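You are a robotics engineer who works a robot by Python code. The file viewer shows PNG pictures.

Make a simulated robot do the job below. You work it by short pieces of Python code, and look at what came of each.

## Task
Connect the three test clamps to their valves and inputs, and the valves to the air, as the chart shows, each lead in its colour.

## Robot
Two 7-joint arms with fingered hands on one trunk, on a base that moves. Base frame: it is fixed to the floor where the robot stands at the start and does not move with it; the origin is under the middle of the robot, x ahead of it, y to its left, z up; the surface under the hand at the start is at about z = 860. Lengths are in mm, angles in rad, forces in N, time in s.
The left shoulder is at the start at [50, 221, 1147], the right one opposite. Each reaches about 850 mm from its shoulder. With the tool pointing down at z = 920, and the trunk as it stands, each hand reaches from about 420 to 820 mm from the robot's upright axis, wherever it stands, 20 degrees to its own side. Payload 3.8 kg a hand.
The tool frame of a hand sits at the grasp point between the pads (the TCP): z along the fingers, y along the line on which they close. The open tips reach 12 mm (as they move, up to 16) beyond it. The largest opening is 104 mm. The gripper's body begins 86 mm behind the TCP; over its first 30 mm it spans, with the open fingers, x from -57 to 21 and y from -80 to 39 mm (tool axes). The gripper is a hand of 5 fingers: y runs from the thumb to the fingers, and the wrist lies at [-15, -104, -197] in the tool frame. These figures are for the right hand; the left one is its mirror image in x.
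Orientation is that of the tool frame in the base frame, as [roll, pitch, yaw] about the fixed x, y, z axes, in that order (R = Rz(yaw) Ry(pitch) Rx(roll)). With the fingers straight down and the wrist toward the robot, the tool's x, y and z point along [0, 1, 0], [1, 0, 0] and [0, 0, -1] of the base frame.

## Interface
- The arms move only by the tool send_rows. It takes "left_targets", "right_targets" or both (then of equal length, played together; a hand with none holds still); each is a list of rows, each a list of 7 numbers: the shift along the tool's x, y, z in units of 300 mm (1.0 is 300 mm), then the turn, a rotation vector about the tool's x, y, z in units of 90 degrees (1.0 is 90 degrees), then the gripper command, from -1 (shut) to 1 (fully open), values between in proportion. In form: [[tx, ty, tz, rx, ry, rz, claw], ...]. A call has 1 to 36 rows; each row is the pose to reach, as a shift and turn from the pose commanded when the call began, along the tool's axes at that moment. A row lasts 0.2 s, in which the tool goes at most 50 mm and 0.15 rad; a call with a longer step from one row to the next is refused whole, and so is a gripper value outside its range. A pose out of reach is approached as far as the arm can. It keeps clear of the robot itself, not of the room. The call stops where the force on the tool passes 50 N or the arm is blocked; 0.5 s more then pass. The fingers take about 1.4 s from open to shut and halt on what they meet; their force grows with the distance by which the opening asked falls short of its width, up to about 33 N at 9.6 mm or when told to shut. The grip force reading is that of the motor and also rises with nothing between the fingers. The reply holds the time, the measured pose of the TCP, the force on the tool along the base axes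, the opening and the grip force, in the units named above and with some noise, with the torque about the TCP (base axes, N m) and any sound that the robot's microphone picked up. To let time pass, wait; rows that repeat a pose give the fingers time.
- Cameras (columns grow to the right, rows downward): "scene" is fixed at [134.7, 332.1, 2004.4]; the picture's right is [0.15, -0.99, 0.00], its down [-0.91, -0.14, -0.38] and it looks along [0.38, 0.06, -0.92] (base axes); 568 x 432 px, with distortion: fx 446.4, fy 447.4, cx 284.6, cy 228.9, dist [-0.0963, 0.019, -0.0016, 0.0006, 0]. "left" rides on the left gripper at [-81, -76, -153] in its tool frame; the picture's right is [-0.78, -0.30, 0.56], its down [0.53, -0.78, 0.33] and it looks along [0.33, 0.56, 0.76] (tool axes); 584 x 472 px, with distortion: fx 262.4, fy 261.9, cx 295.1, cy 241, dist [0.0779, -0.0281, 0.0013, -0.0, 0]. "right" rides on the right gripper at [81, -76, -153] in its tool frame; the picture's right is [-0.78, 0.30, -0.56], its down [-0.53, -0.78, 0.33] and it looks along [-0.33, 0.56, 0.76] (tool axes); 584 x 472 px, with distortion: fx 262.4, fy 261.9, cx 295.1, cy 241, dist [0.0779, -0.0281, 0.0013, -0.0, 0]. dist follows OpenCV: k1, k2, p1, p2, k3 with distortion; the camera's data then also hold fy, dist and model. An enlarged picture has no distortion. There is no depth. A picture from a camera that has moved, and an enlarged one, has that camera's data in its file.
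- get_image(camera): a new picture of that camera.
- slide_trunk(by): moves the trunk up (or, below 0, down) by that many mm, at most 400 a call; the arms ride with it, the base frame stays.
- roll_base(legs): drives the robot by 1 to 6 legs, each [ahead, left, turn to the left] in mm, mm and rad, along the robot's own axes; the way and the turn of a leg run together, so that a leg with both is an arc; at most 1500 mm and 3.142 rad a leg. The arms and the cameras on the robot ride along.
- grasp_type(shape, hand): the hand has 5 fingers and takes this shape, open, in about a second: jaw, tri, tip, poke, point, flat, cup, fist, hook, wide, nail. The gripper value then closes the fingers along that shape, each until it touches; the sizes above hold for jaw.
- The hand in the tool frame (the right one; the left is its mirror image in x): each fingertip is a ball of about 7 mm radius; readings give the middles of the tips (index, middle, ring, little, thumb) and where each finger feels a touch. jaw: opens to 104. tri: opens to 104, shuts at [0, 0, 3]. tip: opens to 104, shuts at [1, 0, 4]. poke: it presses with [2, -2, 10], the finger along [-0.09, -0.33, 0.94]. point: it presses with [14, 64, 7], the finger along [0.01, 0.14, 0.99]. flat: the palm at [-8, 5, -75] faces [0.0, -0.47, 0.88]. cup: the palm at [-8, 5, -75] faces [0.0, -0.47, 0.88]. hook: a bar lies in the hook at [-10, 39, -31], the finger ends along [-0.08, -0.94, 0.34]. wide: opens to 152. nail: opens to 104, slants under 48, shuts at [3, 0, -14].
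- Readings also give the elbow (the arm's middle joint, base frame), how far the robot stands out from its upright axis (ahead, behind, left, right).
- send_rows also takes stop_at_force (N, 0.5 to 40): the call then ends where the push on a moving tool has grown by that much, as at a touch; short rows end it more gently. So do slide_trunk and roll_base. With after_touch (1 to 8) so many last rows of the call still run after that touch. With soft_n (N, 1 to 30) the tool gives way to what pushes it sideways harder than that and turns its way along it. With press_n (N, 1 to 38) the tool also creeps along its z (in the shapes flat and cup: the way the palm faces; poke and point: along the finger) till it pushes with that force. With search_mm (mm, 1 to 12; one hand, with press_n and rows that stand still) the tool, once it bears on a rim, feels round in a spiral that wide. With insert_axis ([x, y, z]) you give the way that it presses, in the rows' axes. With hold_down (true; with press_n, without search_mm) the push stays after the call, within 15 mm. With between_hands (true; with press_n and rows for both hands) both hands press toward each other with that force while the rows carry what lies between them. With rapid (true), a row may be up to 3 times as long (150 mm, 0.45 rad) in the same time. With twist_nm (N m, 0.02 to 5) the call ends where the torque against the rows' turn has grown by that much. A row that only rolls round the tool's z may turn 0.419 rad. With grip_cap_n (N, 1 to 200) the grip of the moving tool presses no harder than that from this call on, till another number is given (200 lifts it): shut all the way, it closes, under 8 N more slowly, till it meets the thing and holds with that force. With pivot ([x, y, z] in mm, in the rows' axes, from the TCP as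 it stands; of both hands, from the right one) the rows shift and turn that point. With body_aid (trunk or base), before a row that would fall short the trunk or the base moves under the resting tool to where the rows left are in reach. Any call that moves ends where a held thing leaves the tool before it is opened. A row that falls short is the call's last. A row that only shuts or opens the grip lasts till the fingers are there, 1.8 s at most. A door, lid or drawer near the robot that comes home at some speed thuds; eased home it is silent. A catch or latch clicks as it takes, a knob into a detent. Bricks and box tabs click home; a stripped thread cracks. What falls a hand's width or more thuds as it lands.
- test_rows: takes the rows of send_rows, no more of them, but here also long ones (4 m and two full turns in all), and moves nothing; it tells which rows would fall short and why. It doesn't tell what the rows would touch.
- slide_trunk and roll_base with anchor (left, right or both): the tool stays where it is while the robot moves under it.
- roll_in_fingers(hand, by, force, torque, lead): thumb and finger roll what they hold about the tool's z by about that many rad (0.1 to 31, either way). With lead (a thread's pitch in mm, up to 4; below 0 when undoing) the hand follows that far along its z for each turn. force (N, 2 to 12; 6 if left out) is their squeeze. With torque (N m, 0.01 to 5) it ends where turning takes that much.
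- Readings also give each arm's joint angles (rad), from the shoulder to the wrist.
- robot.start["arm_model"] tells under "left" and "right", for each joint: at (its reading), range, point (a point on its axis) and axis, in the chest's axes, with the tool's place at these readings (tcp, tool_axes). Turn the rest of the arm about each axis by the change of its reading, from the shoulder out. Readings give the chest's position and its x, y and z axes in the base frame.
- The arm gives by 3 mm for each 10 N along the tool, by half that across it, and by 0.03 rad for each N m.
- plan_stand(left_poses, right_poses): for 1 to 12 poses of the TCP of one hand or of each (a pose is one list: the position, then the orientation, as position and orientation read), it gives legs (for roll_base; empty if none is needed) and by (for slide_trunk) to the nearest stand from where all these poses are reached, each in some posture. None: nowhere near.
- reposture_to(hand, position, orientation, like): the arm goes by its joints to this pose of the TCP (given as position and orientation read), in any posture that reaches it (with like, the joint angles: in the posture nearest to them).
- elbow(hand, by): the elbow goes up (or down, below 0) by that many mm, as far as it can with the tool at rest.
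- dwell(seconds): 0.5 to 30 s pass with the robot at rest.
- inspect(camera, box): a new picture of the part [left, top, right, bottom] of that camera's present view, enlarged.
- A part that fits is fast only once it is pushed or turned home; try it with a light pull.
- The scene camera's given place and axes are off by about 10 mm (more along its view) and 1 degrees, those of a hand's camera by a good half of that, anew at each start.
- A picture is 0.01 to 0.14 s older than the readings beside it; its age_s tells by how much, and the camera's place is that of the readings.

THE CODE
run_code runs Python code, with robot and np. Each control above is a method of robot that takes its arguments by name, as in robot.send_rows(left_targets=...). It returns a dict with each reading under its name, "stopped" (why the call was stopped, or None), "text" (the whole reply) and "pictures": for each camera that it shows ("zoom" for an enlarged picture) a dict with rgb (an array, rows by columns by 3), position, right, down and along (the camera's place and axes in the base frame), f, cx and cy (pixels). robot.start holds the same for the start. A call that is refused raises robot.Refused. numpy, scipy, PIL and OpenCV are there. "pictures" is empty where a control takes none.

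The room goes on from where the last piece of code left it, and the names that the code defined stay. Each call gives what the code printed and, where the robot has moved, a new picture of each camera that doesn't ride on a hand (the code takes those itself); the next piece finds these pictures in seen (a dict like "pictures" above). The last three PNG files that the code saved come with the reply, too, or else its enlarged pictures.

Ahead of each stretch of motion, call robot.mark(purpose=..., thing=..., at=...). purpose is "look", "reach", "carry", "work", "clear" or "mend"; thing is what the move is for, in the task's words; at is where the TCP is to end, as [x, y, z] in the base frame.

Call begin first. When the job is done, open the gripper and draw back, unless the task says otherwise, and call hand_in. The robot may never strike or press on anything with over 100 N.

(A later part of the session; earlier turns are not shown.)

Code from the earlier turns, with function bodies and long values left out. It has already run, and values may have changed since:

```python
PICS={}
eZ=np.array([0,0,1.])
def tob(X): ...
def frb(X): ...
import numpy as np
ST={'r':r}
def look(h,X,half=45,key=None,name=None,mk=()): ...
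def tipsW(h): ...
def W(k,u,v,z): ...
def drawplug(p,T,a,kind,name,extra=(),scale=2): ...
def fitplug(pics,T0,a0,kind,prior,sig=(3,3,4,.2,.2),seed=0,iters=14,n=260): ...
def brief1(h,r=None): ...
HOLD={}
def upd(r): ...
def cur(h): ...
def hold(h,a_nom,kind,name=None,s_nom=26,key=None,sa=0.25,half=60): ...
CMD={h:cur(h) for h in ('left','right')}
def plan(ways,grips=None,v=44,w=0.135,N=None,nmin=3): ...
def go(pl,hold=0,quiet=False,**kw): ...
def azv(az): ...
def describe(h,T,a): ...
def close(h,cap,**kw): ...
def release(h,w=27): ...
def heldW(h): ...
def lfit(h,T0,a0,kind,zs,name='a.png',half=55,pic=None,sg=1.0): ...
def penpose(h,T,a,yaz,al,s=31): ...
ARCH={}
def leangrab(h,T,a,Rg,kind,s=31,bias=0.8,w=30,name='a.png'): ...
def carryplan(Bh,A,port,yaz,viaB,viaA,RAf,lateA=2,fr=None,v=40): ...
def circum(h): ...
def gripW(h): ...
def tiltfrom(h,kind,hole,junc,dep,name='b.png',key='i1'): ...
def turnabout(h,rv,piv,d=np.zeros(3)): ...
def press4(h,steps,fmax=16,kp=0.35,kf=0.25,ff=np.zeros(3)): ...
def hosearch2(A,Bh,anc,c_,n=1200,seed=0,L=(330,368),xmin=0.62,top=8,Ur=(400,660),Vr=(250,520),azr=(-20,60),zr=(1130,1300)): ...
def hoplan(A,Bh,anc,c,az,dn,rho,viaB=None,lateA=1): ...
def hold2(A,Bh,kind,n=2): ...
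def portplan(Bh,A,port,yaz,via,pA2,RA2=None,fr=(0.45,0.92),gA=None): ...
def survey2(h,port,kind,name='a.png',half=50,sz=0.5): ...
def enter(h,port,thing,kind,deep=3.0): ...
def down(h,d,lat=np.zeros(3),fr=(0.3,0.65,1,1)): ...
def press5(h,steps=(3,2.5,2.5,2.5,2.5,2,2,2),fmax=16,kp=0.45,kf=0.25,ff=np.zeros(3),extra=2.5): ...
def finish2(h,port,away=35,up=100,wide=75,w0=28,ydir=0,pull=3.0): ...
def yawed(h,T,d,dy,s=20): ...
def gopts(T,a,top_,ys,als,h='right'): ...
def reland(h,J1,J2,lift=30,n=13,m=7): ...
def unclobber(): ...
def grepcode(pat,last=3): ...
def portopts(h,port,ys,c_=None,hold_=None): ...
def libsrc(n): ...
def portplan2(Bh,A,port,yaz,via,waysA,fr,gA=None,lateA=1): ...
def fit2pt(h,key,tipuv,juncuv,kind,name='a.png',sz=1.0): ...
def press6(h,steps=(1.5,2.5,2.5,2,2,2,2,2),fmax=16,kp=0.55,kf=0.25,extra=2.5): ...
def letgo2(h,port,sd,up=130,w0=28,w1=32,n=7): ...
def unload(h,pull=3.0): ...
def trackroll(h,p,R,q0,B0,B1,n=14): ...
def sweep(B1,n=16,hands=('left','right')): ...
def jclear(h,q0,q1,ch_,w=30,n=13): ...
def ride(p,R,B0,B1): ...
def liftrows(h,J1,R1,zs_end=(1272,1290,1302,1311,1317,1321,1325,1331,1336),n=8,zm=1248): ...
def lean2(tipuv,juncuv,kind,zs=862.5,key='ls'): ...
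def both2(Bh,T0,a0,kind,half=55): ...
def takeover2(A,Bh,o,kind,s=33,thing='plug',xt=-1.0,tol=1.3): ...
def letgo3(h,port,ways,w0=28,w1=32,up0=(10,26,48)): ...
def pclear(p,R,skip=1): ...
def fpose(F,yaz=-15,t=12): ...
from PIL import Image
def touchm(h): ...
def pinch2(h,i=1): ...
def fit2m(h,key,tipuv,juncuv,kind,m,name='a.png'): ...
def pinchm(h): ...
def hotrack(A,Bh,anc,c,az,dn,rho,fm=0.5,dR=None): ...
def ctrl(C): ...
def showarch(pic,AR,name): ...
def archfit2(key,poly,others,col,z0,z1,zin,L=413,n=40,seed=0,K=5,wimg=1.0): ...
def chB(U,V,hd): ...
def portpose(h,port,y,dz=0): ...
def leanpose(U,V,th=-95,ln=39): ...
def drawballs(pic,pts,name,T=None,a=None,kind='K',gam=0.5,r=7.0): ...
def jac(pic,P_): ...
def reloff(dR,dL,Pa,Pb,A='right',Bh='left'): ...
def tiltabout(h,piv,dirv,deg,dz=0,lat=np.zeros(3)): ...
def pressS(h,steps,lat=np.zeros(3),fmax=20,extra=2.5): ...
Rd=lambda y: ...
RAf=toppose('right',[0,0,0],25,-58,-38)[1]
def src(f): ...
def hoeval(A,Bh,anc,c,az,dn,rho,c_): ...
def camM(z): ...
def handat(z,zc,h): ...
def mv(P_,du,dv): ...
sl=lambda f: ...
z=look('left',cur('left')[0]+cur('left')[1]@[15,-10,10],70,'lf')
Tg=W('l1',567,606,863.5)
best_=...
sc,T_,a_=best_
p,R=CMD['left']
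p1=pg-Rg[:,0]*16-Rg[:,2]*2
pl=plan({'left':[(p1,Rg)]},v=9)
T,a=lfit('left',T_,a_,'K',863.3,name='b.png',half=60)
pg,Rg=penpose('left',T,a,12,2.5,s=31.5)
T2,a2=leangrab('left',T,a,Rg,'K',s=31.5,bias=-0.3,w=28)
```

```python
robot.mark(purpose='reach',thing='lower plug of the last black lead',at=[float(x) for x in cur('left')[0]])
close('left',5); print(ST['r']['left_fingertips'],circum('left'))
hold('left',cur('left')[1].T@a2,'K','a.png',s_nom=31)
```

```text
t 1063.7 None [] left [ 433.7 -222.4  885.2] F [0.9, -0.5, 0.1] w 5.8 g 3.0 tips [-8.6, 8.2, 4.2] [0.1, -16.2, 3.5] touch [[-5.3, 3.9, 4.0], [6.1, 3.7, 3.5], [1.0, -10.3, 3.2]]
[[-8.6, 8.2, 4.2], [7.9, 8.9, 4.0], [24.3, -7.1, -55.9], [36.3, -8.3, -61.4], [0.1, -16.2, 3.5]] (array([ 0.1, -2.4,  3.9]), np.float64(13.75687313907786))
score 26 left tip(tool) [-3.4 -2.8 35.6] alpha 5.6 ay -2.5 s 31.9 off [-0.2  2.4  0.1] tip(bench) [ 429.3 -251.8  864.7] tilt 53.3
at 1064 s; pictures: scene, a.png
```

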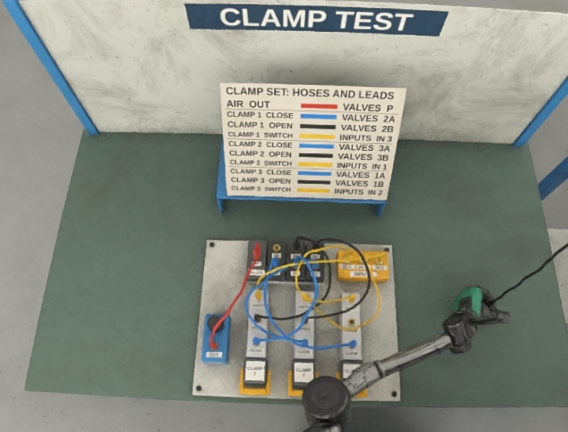

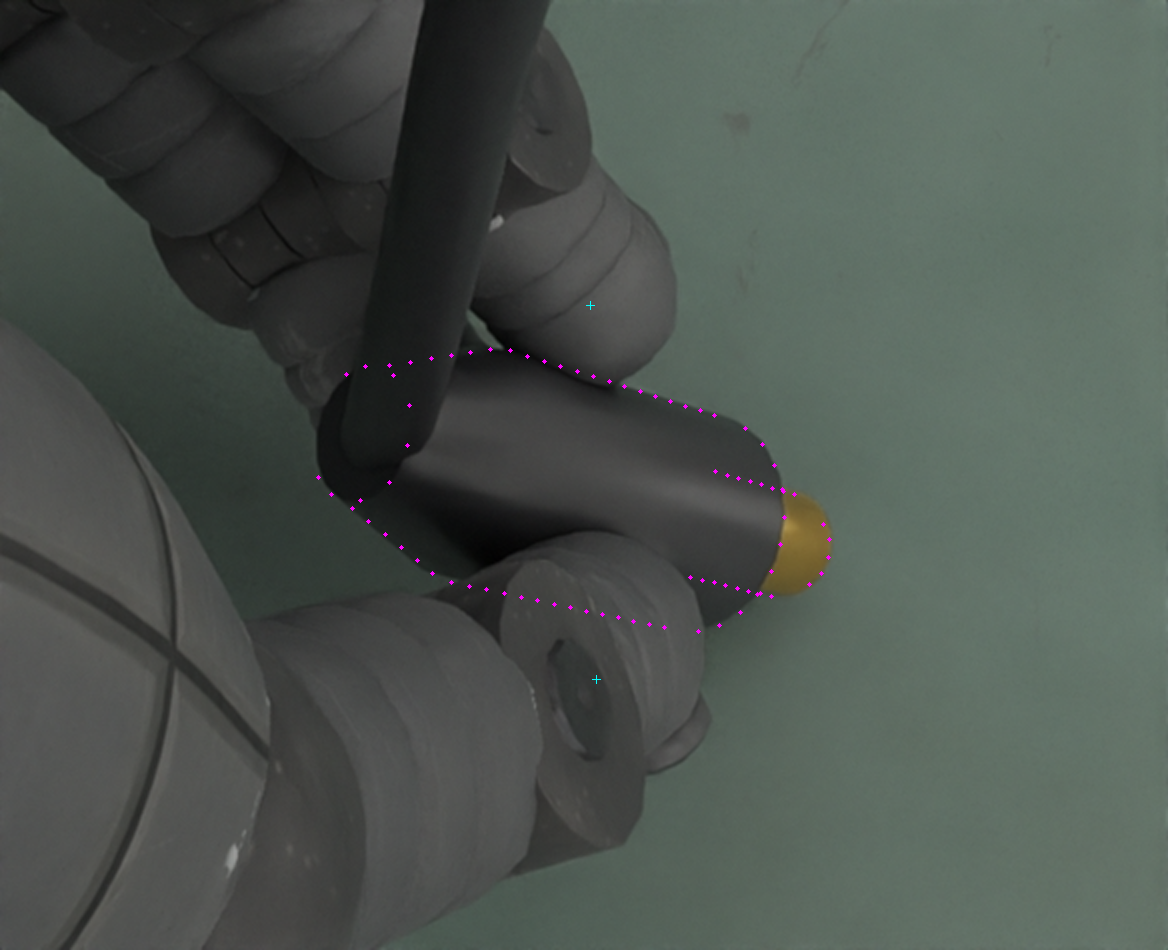

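```python
close('left',18); print(ST['r']['left_fingertips'],circum('left'))
hold('left',HOLD['left'][1],'K','a.png',s_nom=31.5)
z=look('scene',frb([450,250,980]),150,'sc1'); Image.fromarray(z['rgb']).resize((1136,864),Image.LANCZOS).save('b.png'); showarch(z,ARCH,'c.png')
portopts('left','C3O',(0,-15,-30,-45,-60),hold_=HOLD['left'])
portopts('left','1B',(20,10,0,-10,-20,-30),hold_=HOLD['left'])
```

```text
t 1065.0 None [] left [ 433.7 -222.3  885.1] F [-0.3, 0.1, 0.3] w 4.4 g 17.3 tips [-10.4, 8.1, 4.2] [-0.5, -12.7, 2.9] touch [[-6.9, 5.0, 4.4], [6.6, 4.3, 3.8], [0.1, -7.5, 3.2]]
[[-10.4, 8.1, 4.2], [9.7, 7.3, 4.2], [25.0, -5.1, -63.8], [36.7, -6.1, -69.2], [-0.5, -12.7, 2.9]] (array([-0.7, -0. ,  3.8]), np.float64(12.682155035382957))
score 22 left tip(tool) [-3.  -1.9 33.6] alpha 4.5 ay -1.9 s 30.2 off [-0.2  1.5  0. ] tip(bench) [ 430.2 -250.   865.6] tilt 52.1
C3O 0 [(0.36, {'K2': -7}, 125, (39.2, 'clamp')), (0.37, {'Y1': 4, 'B2': 11, 'Y3': 17, 'K2': -5}, 116, (12.2, 'clamp'))]
C3O -15 [(0.37, {'K2': -5}, 114, (39.2, 'clamp')), (0.38, {'Y1': 6, 'B2': 12, 'Y3': 15, 'K2': -8}, 106, (12.2, 'clamp'))]
C3O -30 [(0.41, {'K2': -8}, 100, (39.2, 'clamp')), (0.42, {'Y1': 8, 'B2': 16, 'Y3': 17, 'K2': -8}, 91, (12.2, 'clamp'))]
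C3O -45 [(0.49, {'Y1': 25, 'K2': -4}, 86, (39.2, 'clamp')), (0.5, {'Y1': 8, 'B2': 22, 'Y3': 22, 'K2': -4}, 73, (12.2, 'clamp'))]
C3O -60 [(0.59, {'Y1': 23, 'K2': -4}, 77, (39.2, 'clamp')), (0.6, {'Y1': 4, 'K2': -8, 'B3': 19}, 59, (12.2, 'clamp'))]
1B 20 [(0.82, {'R': 11, 'B1': 19, 'B2': 18, 'Y2': 9, 'B3': 23}, 67, (44.1, 'valves')), (0.81, {'R': 2, 'B1': 9, 'B2': 7, 'Y2': -1, 'B3': 13}, 48, (17.1, 'valves'))]
1B 10 [(0.82, {'R': 13, 'B1': 18, 'B2': 15, 'Y2': 8}, 70, (44.1, 'valves')), (0.82, {'R': 5, 'B1': 8, 'B2': 3, 'Y2': -2, 'B3': 17}, 54, (17.1, 'valves'))]
1B 0 [(0.8, {'R': 16, 'B1': 19, 'B2': 12, 'Y2': 10, 'B3': 21}, 58, (44.1, 'valves')), (0.79, {'R': 6, 'B1': 8, 'B2': 0, 'Y2': -1, 'B3': 0}, 41, (17.1, 'valves'))]
1B -10 [(0.75, {'R': 20, 'B1': 22, 'B2': 9, 'Y2': 13, 'B3': 15}, 47, (44.1, 'valves')), (0.74, {'R': 8, 'B1': 12, 'B2': -2, 'Y2': 3, 'B3': -9}, 31, (17.1, 'valves'))]
1B -20 [(0.67, {'R': 15, 'B2': 9, 'Y2': 18, 'B3': 20}, 39, (44.1, 'valves')), (0.66, {'R': 4, 'B1': 17, 'B2': -3, 'Y2': 8, 'B3': 3}, 21, (17.1, 'valves'))]
1B -30 [(0.55, {'R': 8, 'B2': 12, 'Y2': 24}, 35, (44.1, 'valves')), (0.54, {'R': 3, 'B1': 24, 'K1': 21, 'B2': 2, 'Y2': 15, 'B3': 23}, 19, (17.1, 'valves'))]
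at 1066 s; pictures: scene, a.png, b.png, c.png
```

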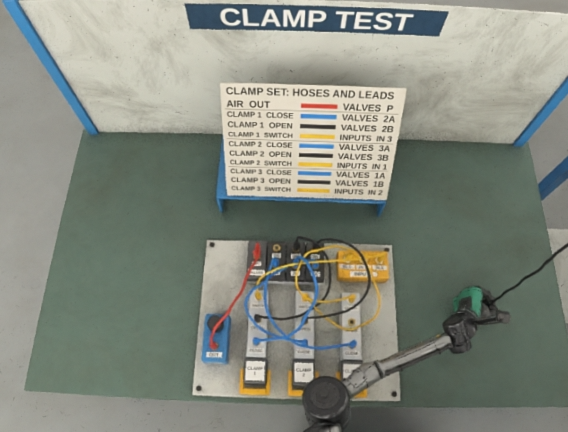

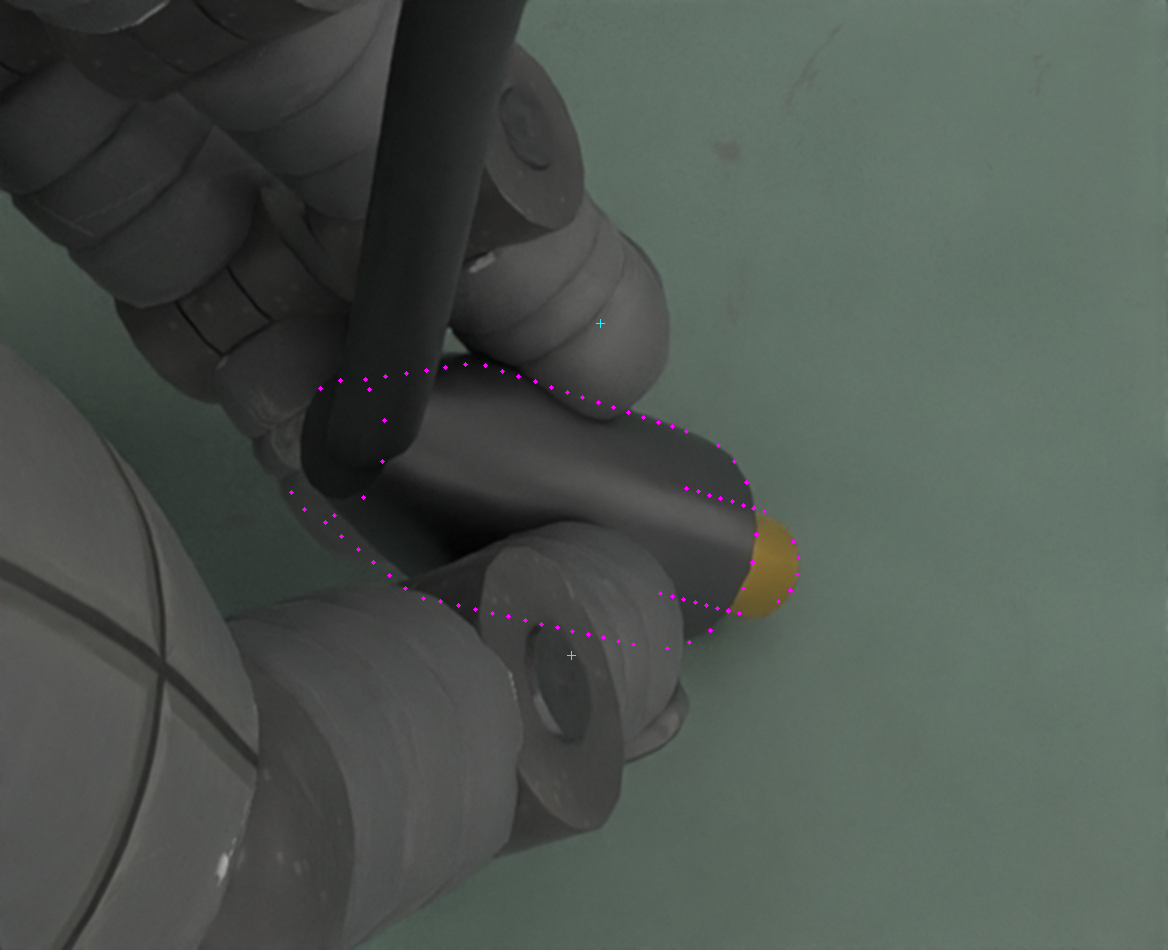

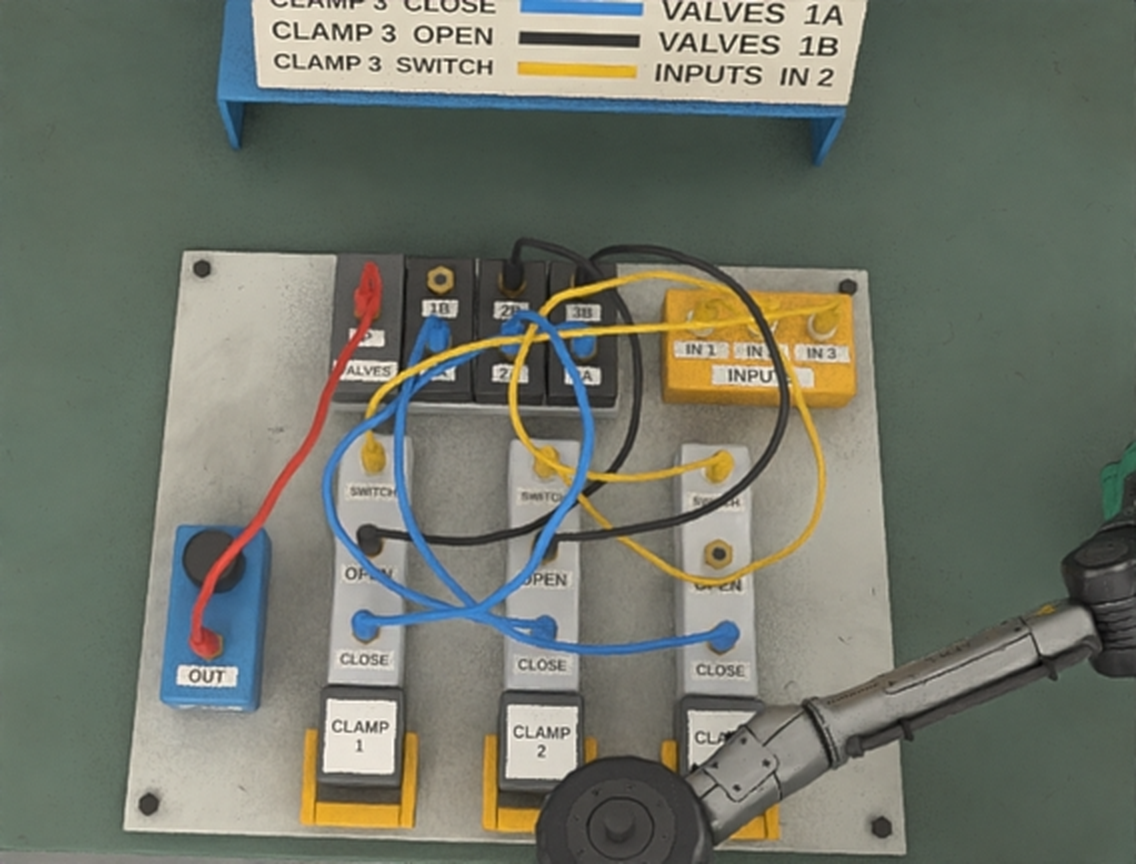

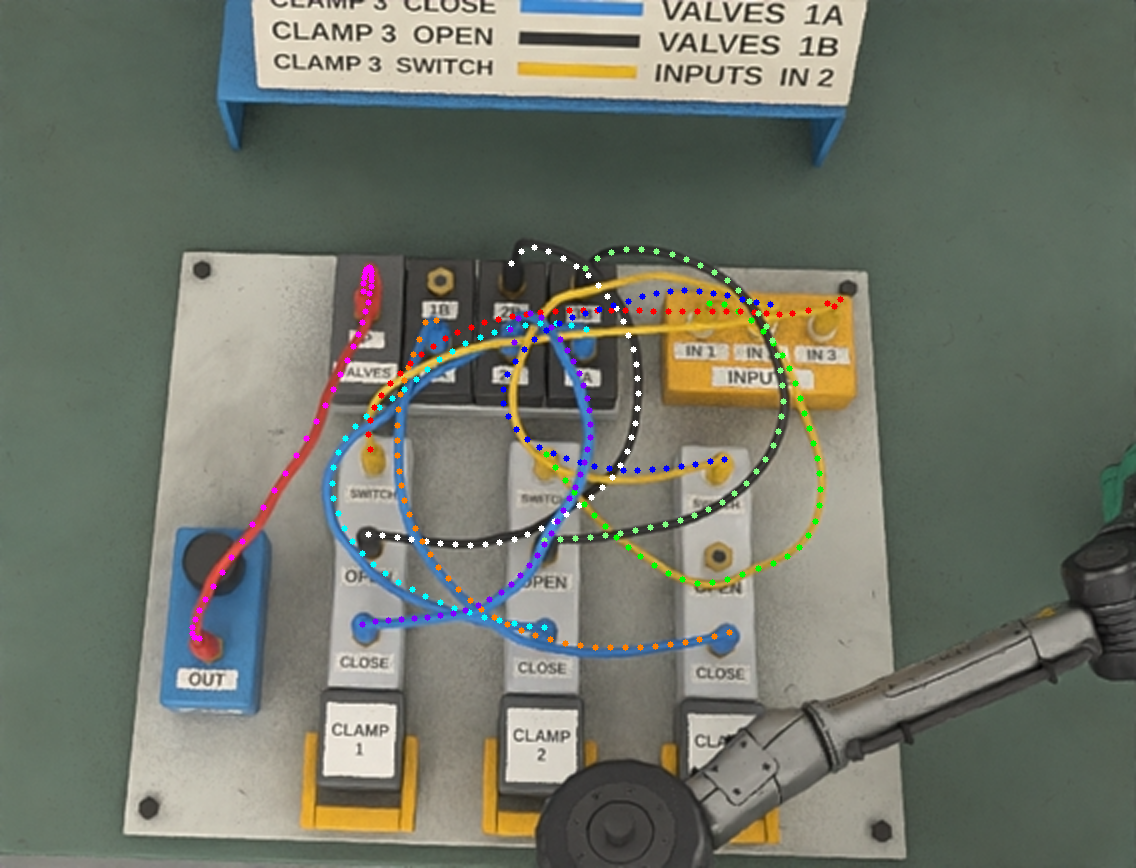

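```python
z=look('left',tipsW('left')[[0,4]].mean(0),60,'lf')
T,a=fit2pt('left','lf',(762,566),(345,438),'K',name='a.png',sz=2.0)
viaB=[[424,-222,960],[408,-120,1050],[380,20,1085],[366,120,1062],[365,144,1020],[372,145,992]]
viaA=[[468,-236,1345],[450,-235,1375],[425,-170,1360],[402,-95,1325],[392,-60,1285],[390,-55,1258]]
pl,pH=carryplan('left','right','C3O',-40,viaB,viaA,RAf,lateA=3,fr=[0.1,0.35,0.7,0.95,1,1],v=36)
print([tob(p_).round().astype(int).tolist() for p_ in pl['left'][0]])
```

```text
left tip(tool) [-2.4 -1.6 34.2] alpha 3.1 ay -1.9 s 30.7 off [-0.3  2.   0.1] tip(bench) [ 430.5 -249.9  864.7] tilt 50.7
axis [ -7.7 -77.1 -63.3] tipd [13.  13.  12.2] res [-0.  -0.1 -0.   0.3]
left N 19 clear 0 (24.4, 'table', [45.0, 18.0, -52.0]) track (0.44, 0.41, 75) [1.01, 1.19, -0.86, 2.04, 1.26, -1.08, 0.13]
right N 19 clear 0 (99.0, 'table', [2.0, 15.0, -14.0]) track (0.18, 0.42, 96) [2.14, 0.78, -1.59, 1.74, 2.08, -0.49, -0.89]
arm-arm 3 172
every row is in reach
left fingertips at the last pose, as now bent (base frame): [[367.0, 178.0, 965.0], [376.0, 193.0, 965.0], [370.0, 212.0, 1035.0], [377.0, 222.0, 1041.0], [354.0, 197.0, 965.0]]
right fingertips at the last pose, as now bent (base frame): [[409.0, -2.0, 1286.0], [390.0, -34.0, 1316.0], [399.0, -41.0, 1330.0], [404.0, -47.0, 1341.0], [413.0, -25.0, 1276.0]]
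span [405, 379, 346, 317, 303, 304, 317, 335, 330, 318, 309, 302, 299, 300, 307, 320, 332, 338, 340]
[[134, 24], [148, 52], [170, 89], [186, 99], [185, 99], [177, 99], [163, 99], [148, 99], [136, 99], [120, 99], [106, 99], [94, 99], [77, 99], [55, 99], [35, 99], [15, 98], [2, 64], [-3, 46], [-6, 40]]
tip [340, 334, 328, 315, 291, 264, 236, 207, 180, 154, 130, 109, 84, 59, 39, 32, 26, 13, 12]
[[431, -222, 893], [428, -222, 919], [425, -222, 953], [421, -213, 985], [417, -189, 1009], [414, -161, 1029], [410, -131, 1045], [404, -100, 1058], [398, -69, 1069], [391, -36, 1078], [384, -3, 1084], [378, 31, 1085], [373, 64, 1081], [368, 97, 1072], [366, 127, 1056], [365, 143, 1026], [372, 145, 993], [380, 145, 974], [384, 146, 968]]
at 1066 s; pictures: scene, a.png
```

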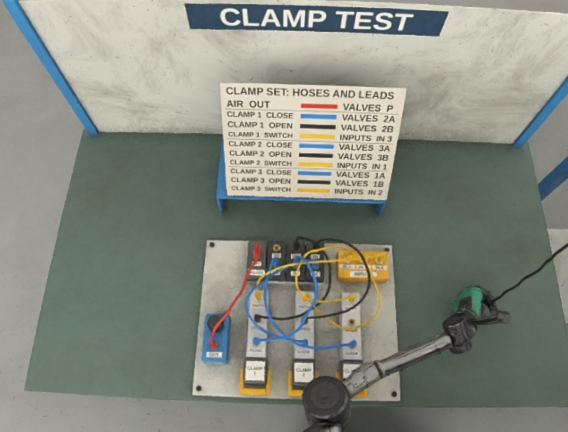

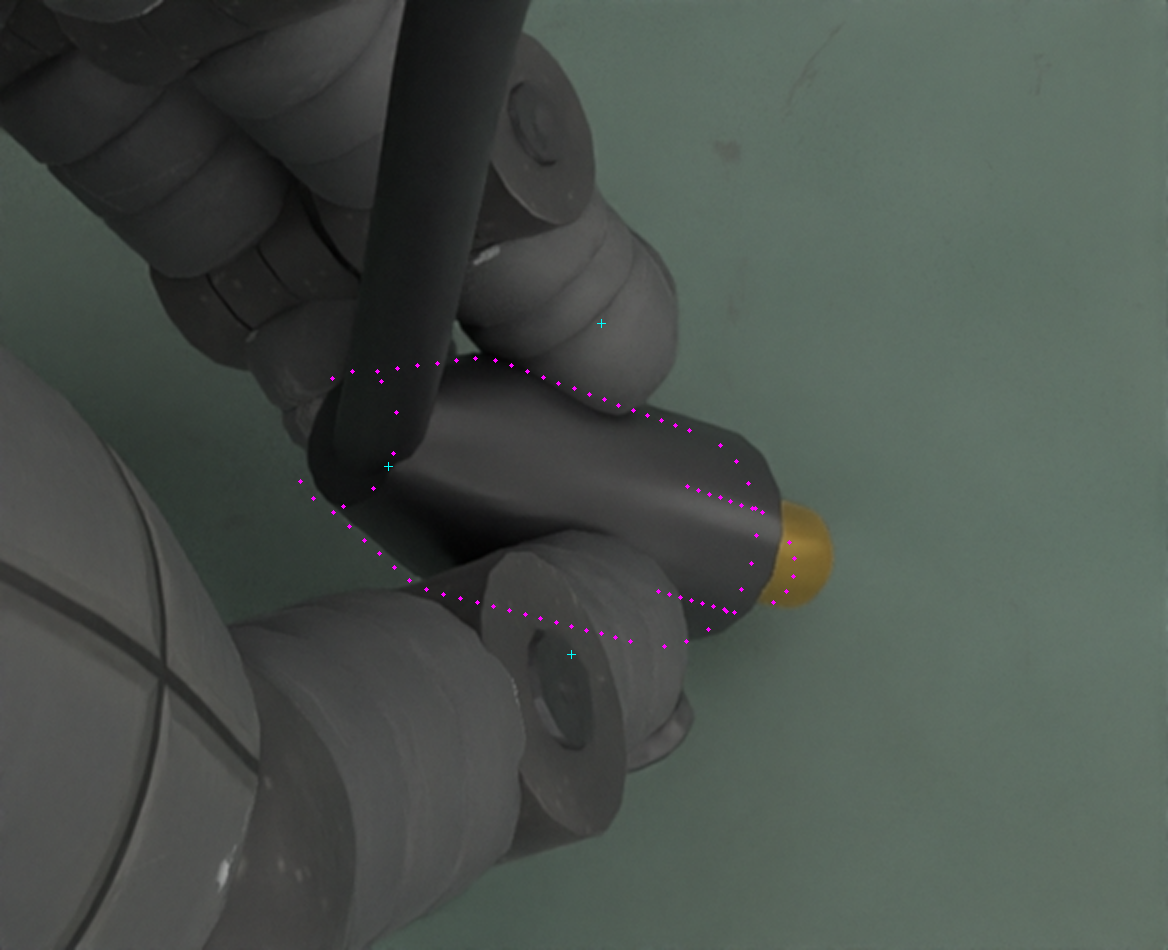

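```python
r=robot.get_image(camera='left'); print([k for k in r if k.startswith('left')][:12])
if 'left_fingertips' in r: upd(r); brief1('left'); print(circum('left'))
T,a=fit2pt('left','lf',(797,553),(352,445),'K',name='a.png',sz=2.0)
viaB=[[424,-222,960],[408,-120,1050],[380,20,1085],[366,120,1062],[365,144,1020],[369,145,996],[377,145,980]]
pl,pH=carryplan('left','right','C3O',-40,viaB,viaA,RAf,lateA=3,fr=[0.1,0.35,0.7,0.95,1,1,1],v=34)
print([tob(p_).round().astype(int).tolist() for p_ in pl['left'][0]][-8:])
```

```text
[]
left tip(tool) [-4.8 -1.4 36. ] alpha 7.0 ay -2.2 s 32.6 off [-0.4  2.4  0. ] tip(bench) [ 430.9 -252.9  865.2] tilt 54.6
axis [ -7.2 -81.2 -57.9] tipd [12.5 12.9 12.6] res [-0.1 -0.5 -0.9  0.9]
left N 20 clear 0 (23.9, 'table', [45.0, 18.0, -52.0]) track (0.42, 0.37, 78) [1.11, 1.22, -0.97, 2.08, 1.2, -1.05, 0.18]
right N 20 clear 0 (99.0, 'table', [2.0, 15.0, -14.0]) track (0.17, 0.42, 96) [2.14, 0.78, -1.59, 1.74, 2.08, -0.49, -0.89]
arm-arm 3 172
every row is in reach
left fingertips at the last pose, as now bent (base frame): [[367.0, 179.0, 966.0], [376.0, 193.0, 967.0], [367.0, 209.0, 1038.0], [373.0, 218.0, 1044.0], [353.0, 197.0, 967.0]]
right fingertips at the last pose, as now bent (base frame): [[409.0, -2.0, 1286.0], [390.0, -34.0, 1316.0], [399.0, -41.0, 1330.0], [404.0, -47.0, 1341.0], [413.0, -25.0, 1276.0]]
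span [408, 384, 352, 323, 308, 306, 316, 332, 335, 324, 313, 304, 299, 297, 299, 307, 320, 332, 338, 340]
[[134, 24], [147, 50], [169, 85], [188, 99], [188, 99], [181, 99], [170, 99], [156, 99], [144, 99], [130, 99], [116, 99], [105, 99], [94, 99], [72, 99], [52, 99], [33, 99], [14, 96], [5, 64], [-5, 47], [-5, 42]]
tip [343, 337, 331, 322, 300, 275, 248, 221, 194, 168, 144, 122, 102, 78, 55, 37, 33, 24, 13, 12]
[[377, 41, 1084], [372, 72, 1079], [368, 103, 1070], [366, 130, 1053], [365, 143, 1024], [370, 145, 993], [380, 145, 976], [383, 146, 970]]
at 1066 s; pictures: scene, a.png
```

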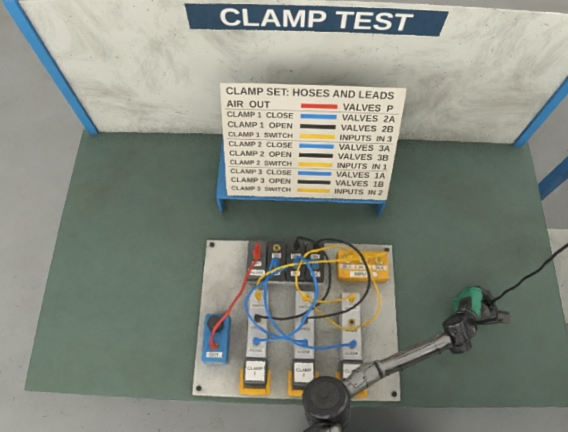

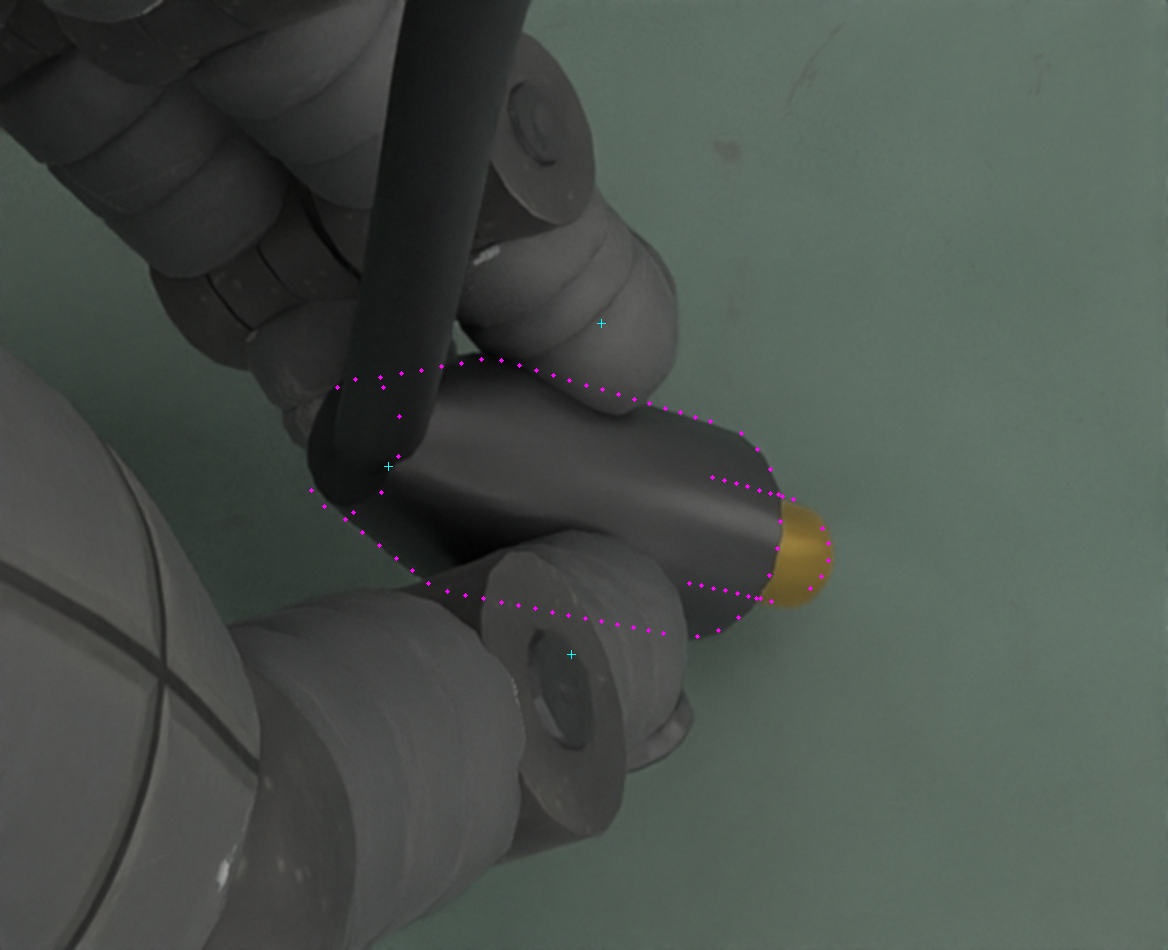

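```python
robot.mark(purpose='carry',thing='black lead to CLAMP 3 OPEN',at=[float(x) for x in pH])
go(pl,hold=1)
Hk=HOLD['left']
T,a,X=survey2('left','C3O','K'); print(circum('left'))
```

```text
["left joints allow a turn about the tool's z of: [3.142, -2.618]", "right joints allow a turn about the tool's z of: [0.175, -2.618]"]
err [ 0.  -1.3 -0.8] 0.006 t 1070.4 None [] left [384.2 145.  972.3] F [-0.2, 0.9, -0.5] w 1.8 g 19.0 tips [-10.5, 7.6, 4.2] [-0.2, -12.7, 2.6] touch [[-7.3, 4.1, 3.9], [3.7, 4.8, 5.8], [-0.1, -9.3, 4.0]]
err [-0.8  0.3  2.4] 0.003 t 1070.4 None [] right [ 419.1  -57.6 1274.8] F [-0.8, 0.1, -0.1] w 9.2 g 11.8 tips [3.4, 10.9, -13.0] [2.9, -13.2, -15.2] touch [[2.8, 7.6, -13.2], [4.1, -9.0, -14.5]]
score 31 left tip(tool) [-4.4 -2.9 36. ] alpha 6.0 ay -5.1 s 32.2 off [-0.1  2.6  0.2] tip(bench) [382.2 148.3 934.8] tilt 3.3
  socket shift [-0.3  1.   0.2]  tip-hole [-0.7  1.8 14.5]  axis [ -2.6   5.1 -99.8] hole px [770.4 522.9]
(array([-2. , -0.8,  4.2]), np.float64(11.993631772195377))
at 1070 s; pictures: scene, a.png
```

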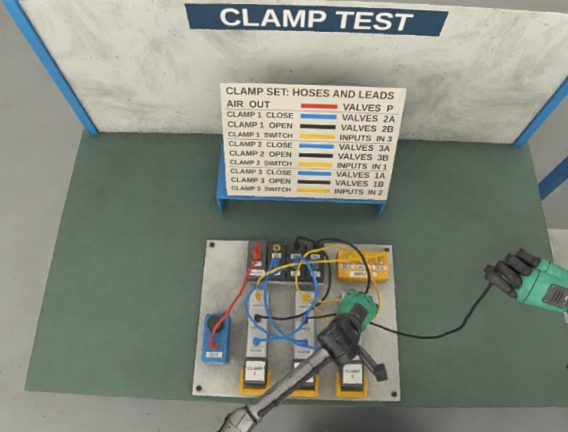

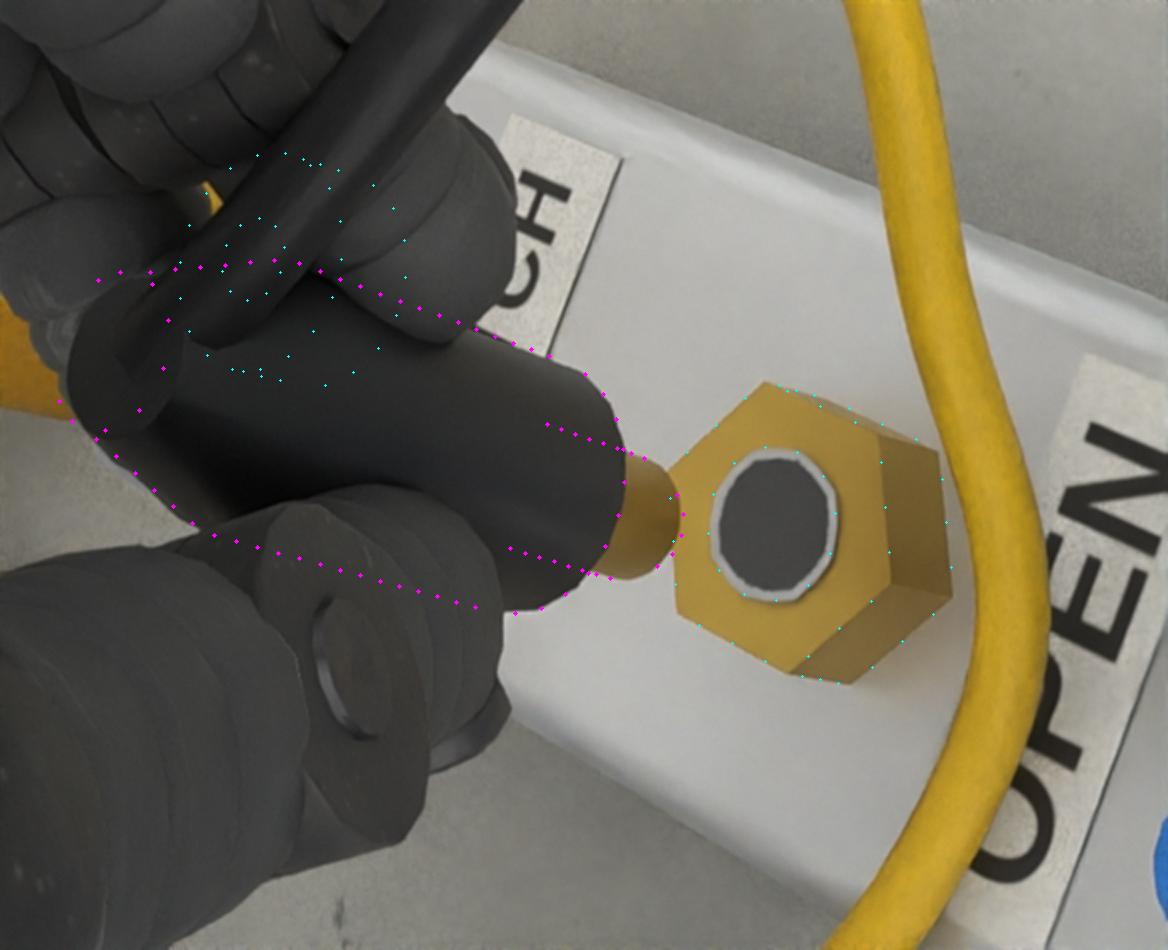

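```python
print(ST['r']['left_fingertips'])
T,a=fit2pt('left','last_left',(644,519),(124,357),'K',name='a.png',sz=1.5)
X=W('last_left',775,525,X[2]); print(tob(X),tob(T-X))
```

```text
[[-10.5, 7.6, 4.2], [7.1, 7.0, 5.9], [24.7, -4.8, -65.0], [37.1, -4.2, -69.7], [-0.2, -12.7, 2.6]]
left tip(tool) [-4.6 -2.8 35.5] alpha 4.9 ay -3.6 s 31.8 off [-1.   1.9  0. ] tip(bench) [382.  148.  935.3] tilt 2.8
axis [  0.5   4.9 -99.9] tipd [12.  12.1 12. ] res [ 0.  -0.1 -0.8 -0.3]
[382.4 146.5 920.3] [-0.4  1.5 15. ]
at 1070 s; pictures: a.png
```

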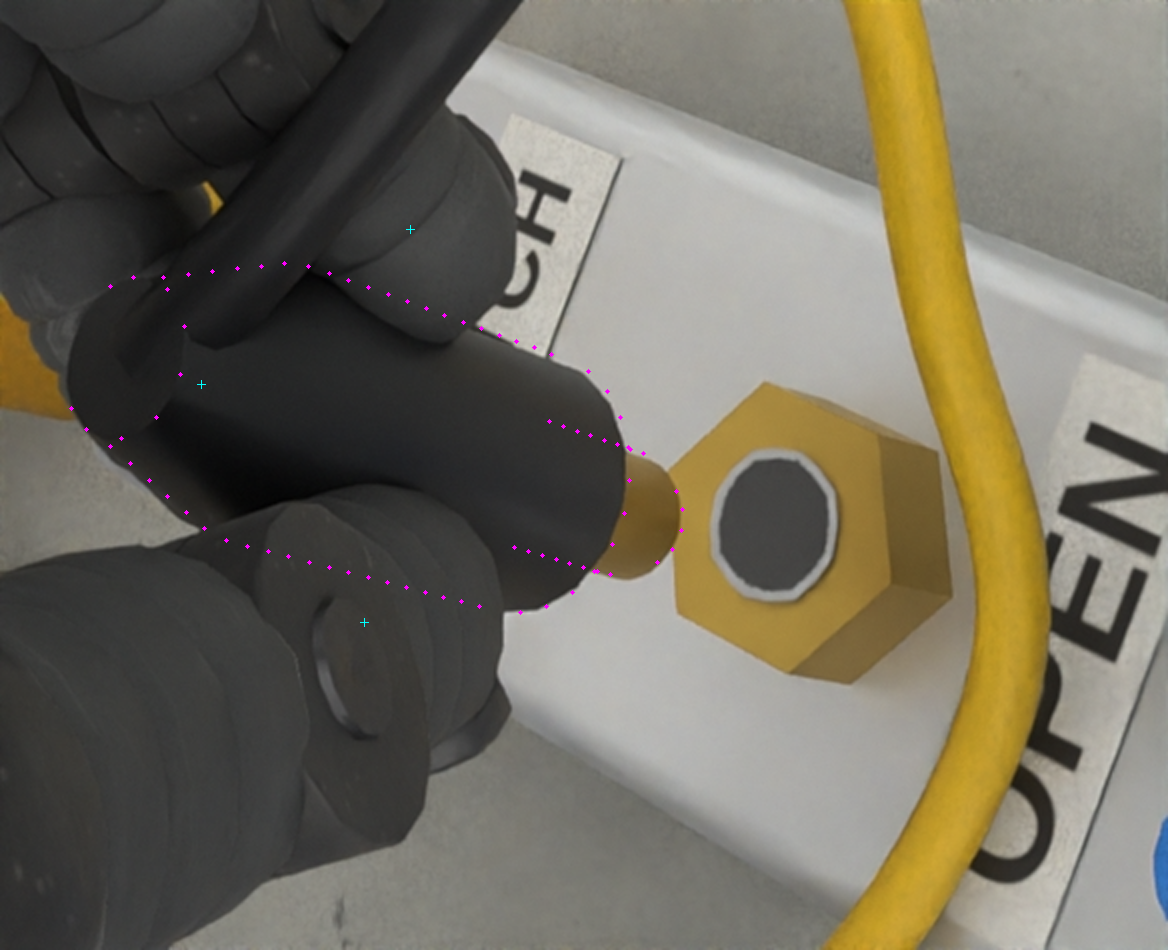

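```python
enter('left','C3O','black plug into CLAMP 3 OPEN','K',deep=3)
print(ST['r']['left_fingertips'],ST['r'].get('left_touch'))
```

```text
tip [ 1.1 -0.4  6. ] F [ 0.1 -0.1 -0.3] g 18.5 None
tip [ 1.3 -1.  -3.1] F [-0.1 -0.7  2.6] grip [ 1.1 -1.3 28.3] (array([-2. , -0.8,  4.2]), np.float64(11.993631772195377))
[[-10.5, 7.6, 4.2], [7.1, 7.0, 5.9], [24.7, -4.8, -65.0], [37.1, -4.2, -69.7], [-0.2, -12.7, 2.6]] [[-7.1, 3.8, 4.3], [5.8, 5.3, 5.1], None, None, [0.6, -9.5, 3.1]]
at 1072 s; pictures: scene, a.png
```

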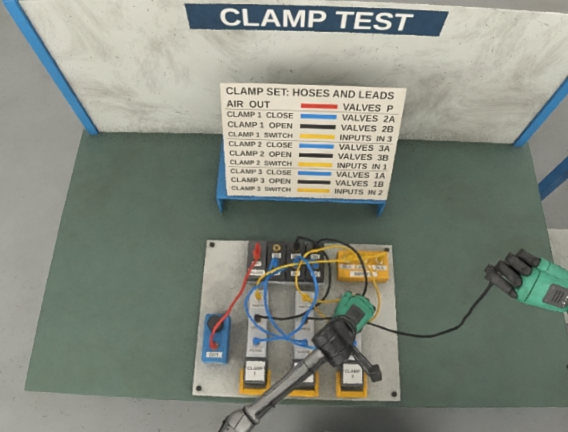

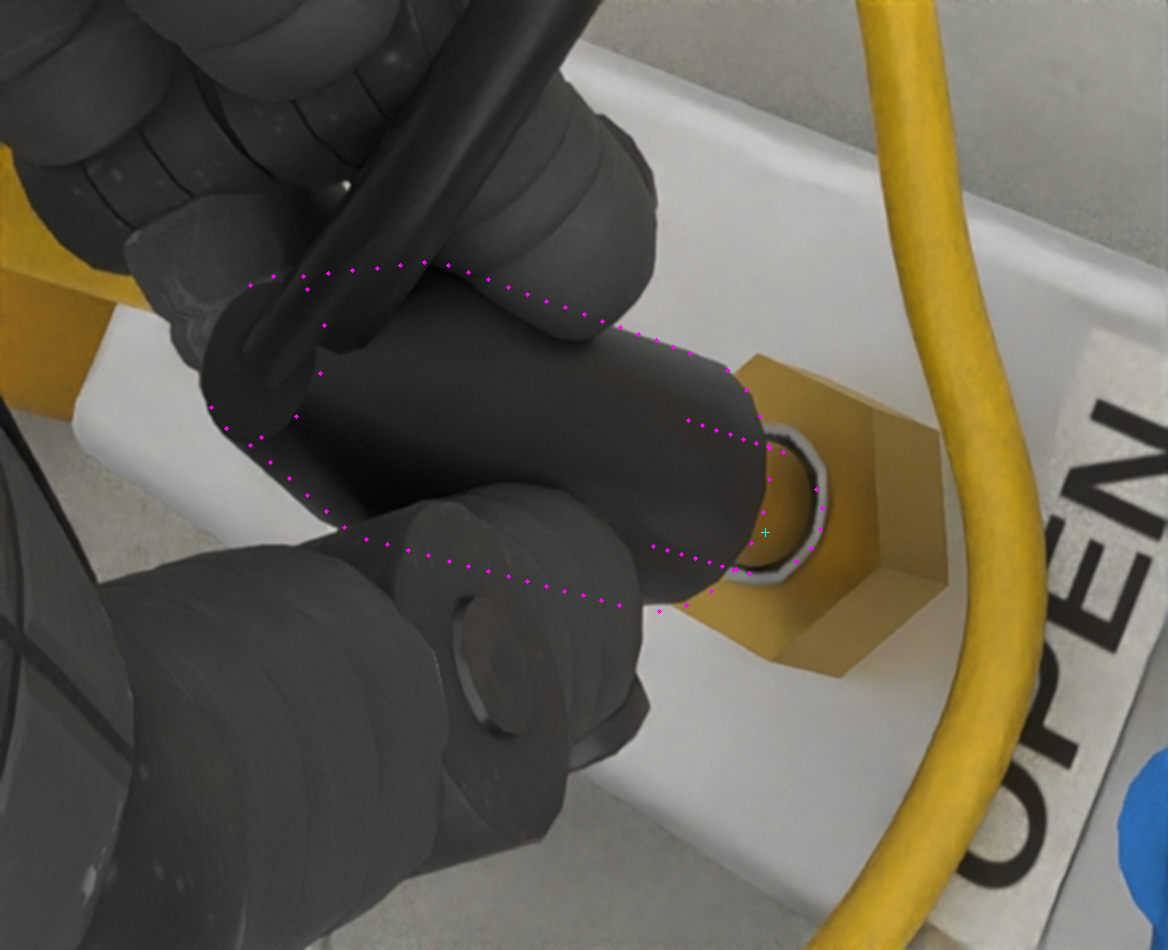

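```python
T_,a_,Xh=tiltfrom('left','K',(763,504),(259,360),3.0)
tl=np.degrees(np.arccos(-a_[2]))
if tl<3.3:
    X=Xh; ok=press5('left',steps=(2.5,2.5,2.5,2.5,2.5,2,2,2,2)); print(ok)
    z=look('left',X+[0,0,18],50,'i1'); drawplug(z,*heldW('left'),'K','a.png',[X])
```

```text
hole [ 1.  -1.5  0. ] axis [  -0.3   -0.9 -100. ]
left tip(tool) [-5.3 -2.7 35.3] alpha 6.1 ay -3.4 s 31.7 off [-1.   1.8  0. ] tip(bench) [383.4 145.  917.3] tilt 0.6
tip [-1.   0.6 -3.7] grip [-1.  1.] [-2.  -0.8] F [ 0.8 -1.4  3.2] None []
tip [-0.4 -0.  -6.2] grip [-0.4  0.3] [-2.  -0.8] F [ 0.1 -1.1  4.7] None []
tip [ 0.2  0.2 -7.2] grip [0.2 0.4] [-2.  -0.8] F [-0.1  0.   7.1] None []
tip [-0.2 -0.2 -7.1] grip [-0.2  0.1] [-2.  -0.8] F [-1.6 -0.2 10.6] None []
tip [ 0.3  0.  -9.8] grip [0.7 0.6] [-1.4 -0.5] F [-0.3 -0.7 13.2] None []
tip [ -1.6  -0.9 -13.3] grip [-1.  -0.3] [-1.4 -0.5] F [-0.9  0.   9.9] None ['heard: snap']
tip [ -0.2  -1.2 -13.7] grip [-0.5 -1. ] [-2.2 -0.9] F [-1.  1. 15.] None []
True
at 1077 s; pictures: scene, b.png, a.png
```

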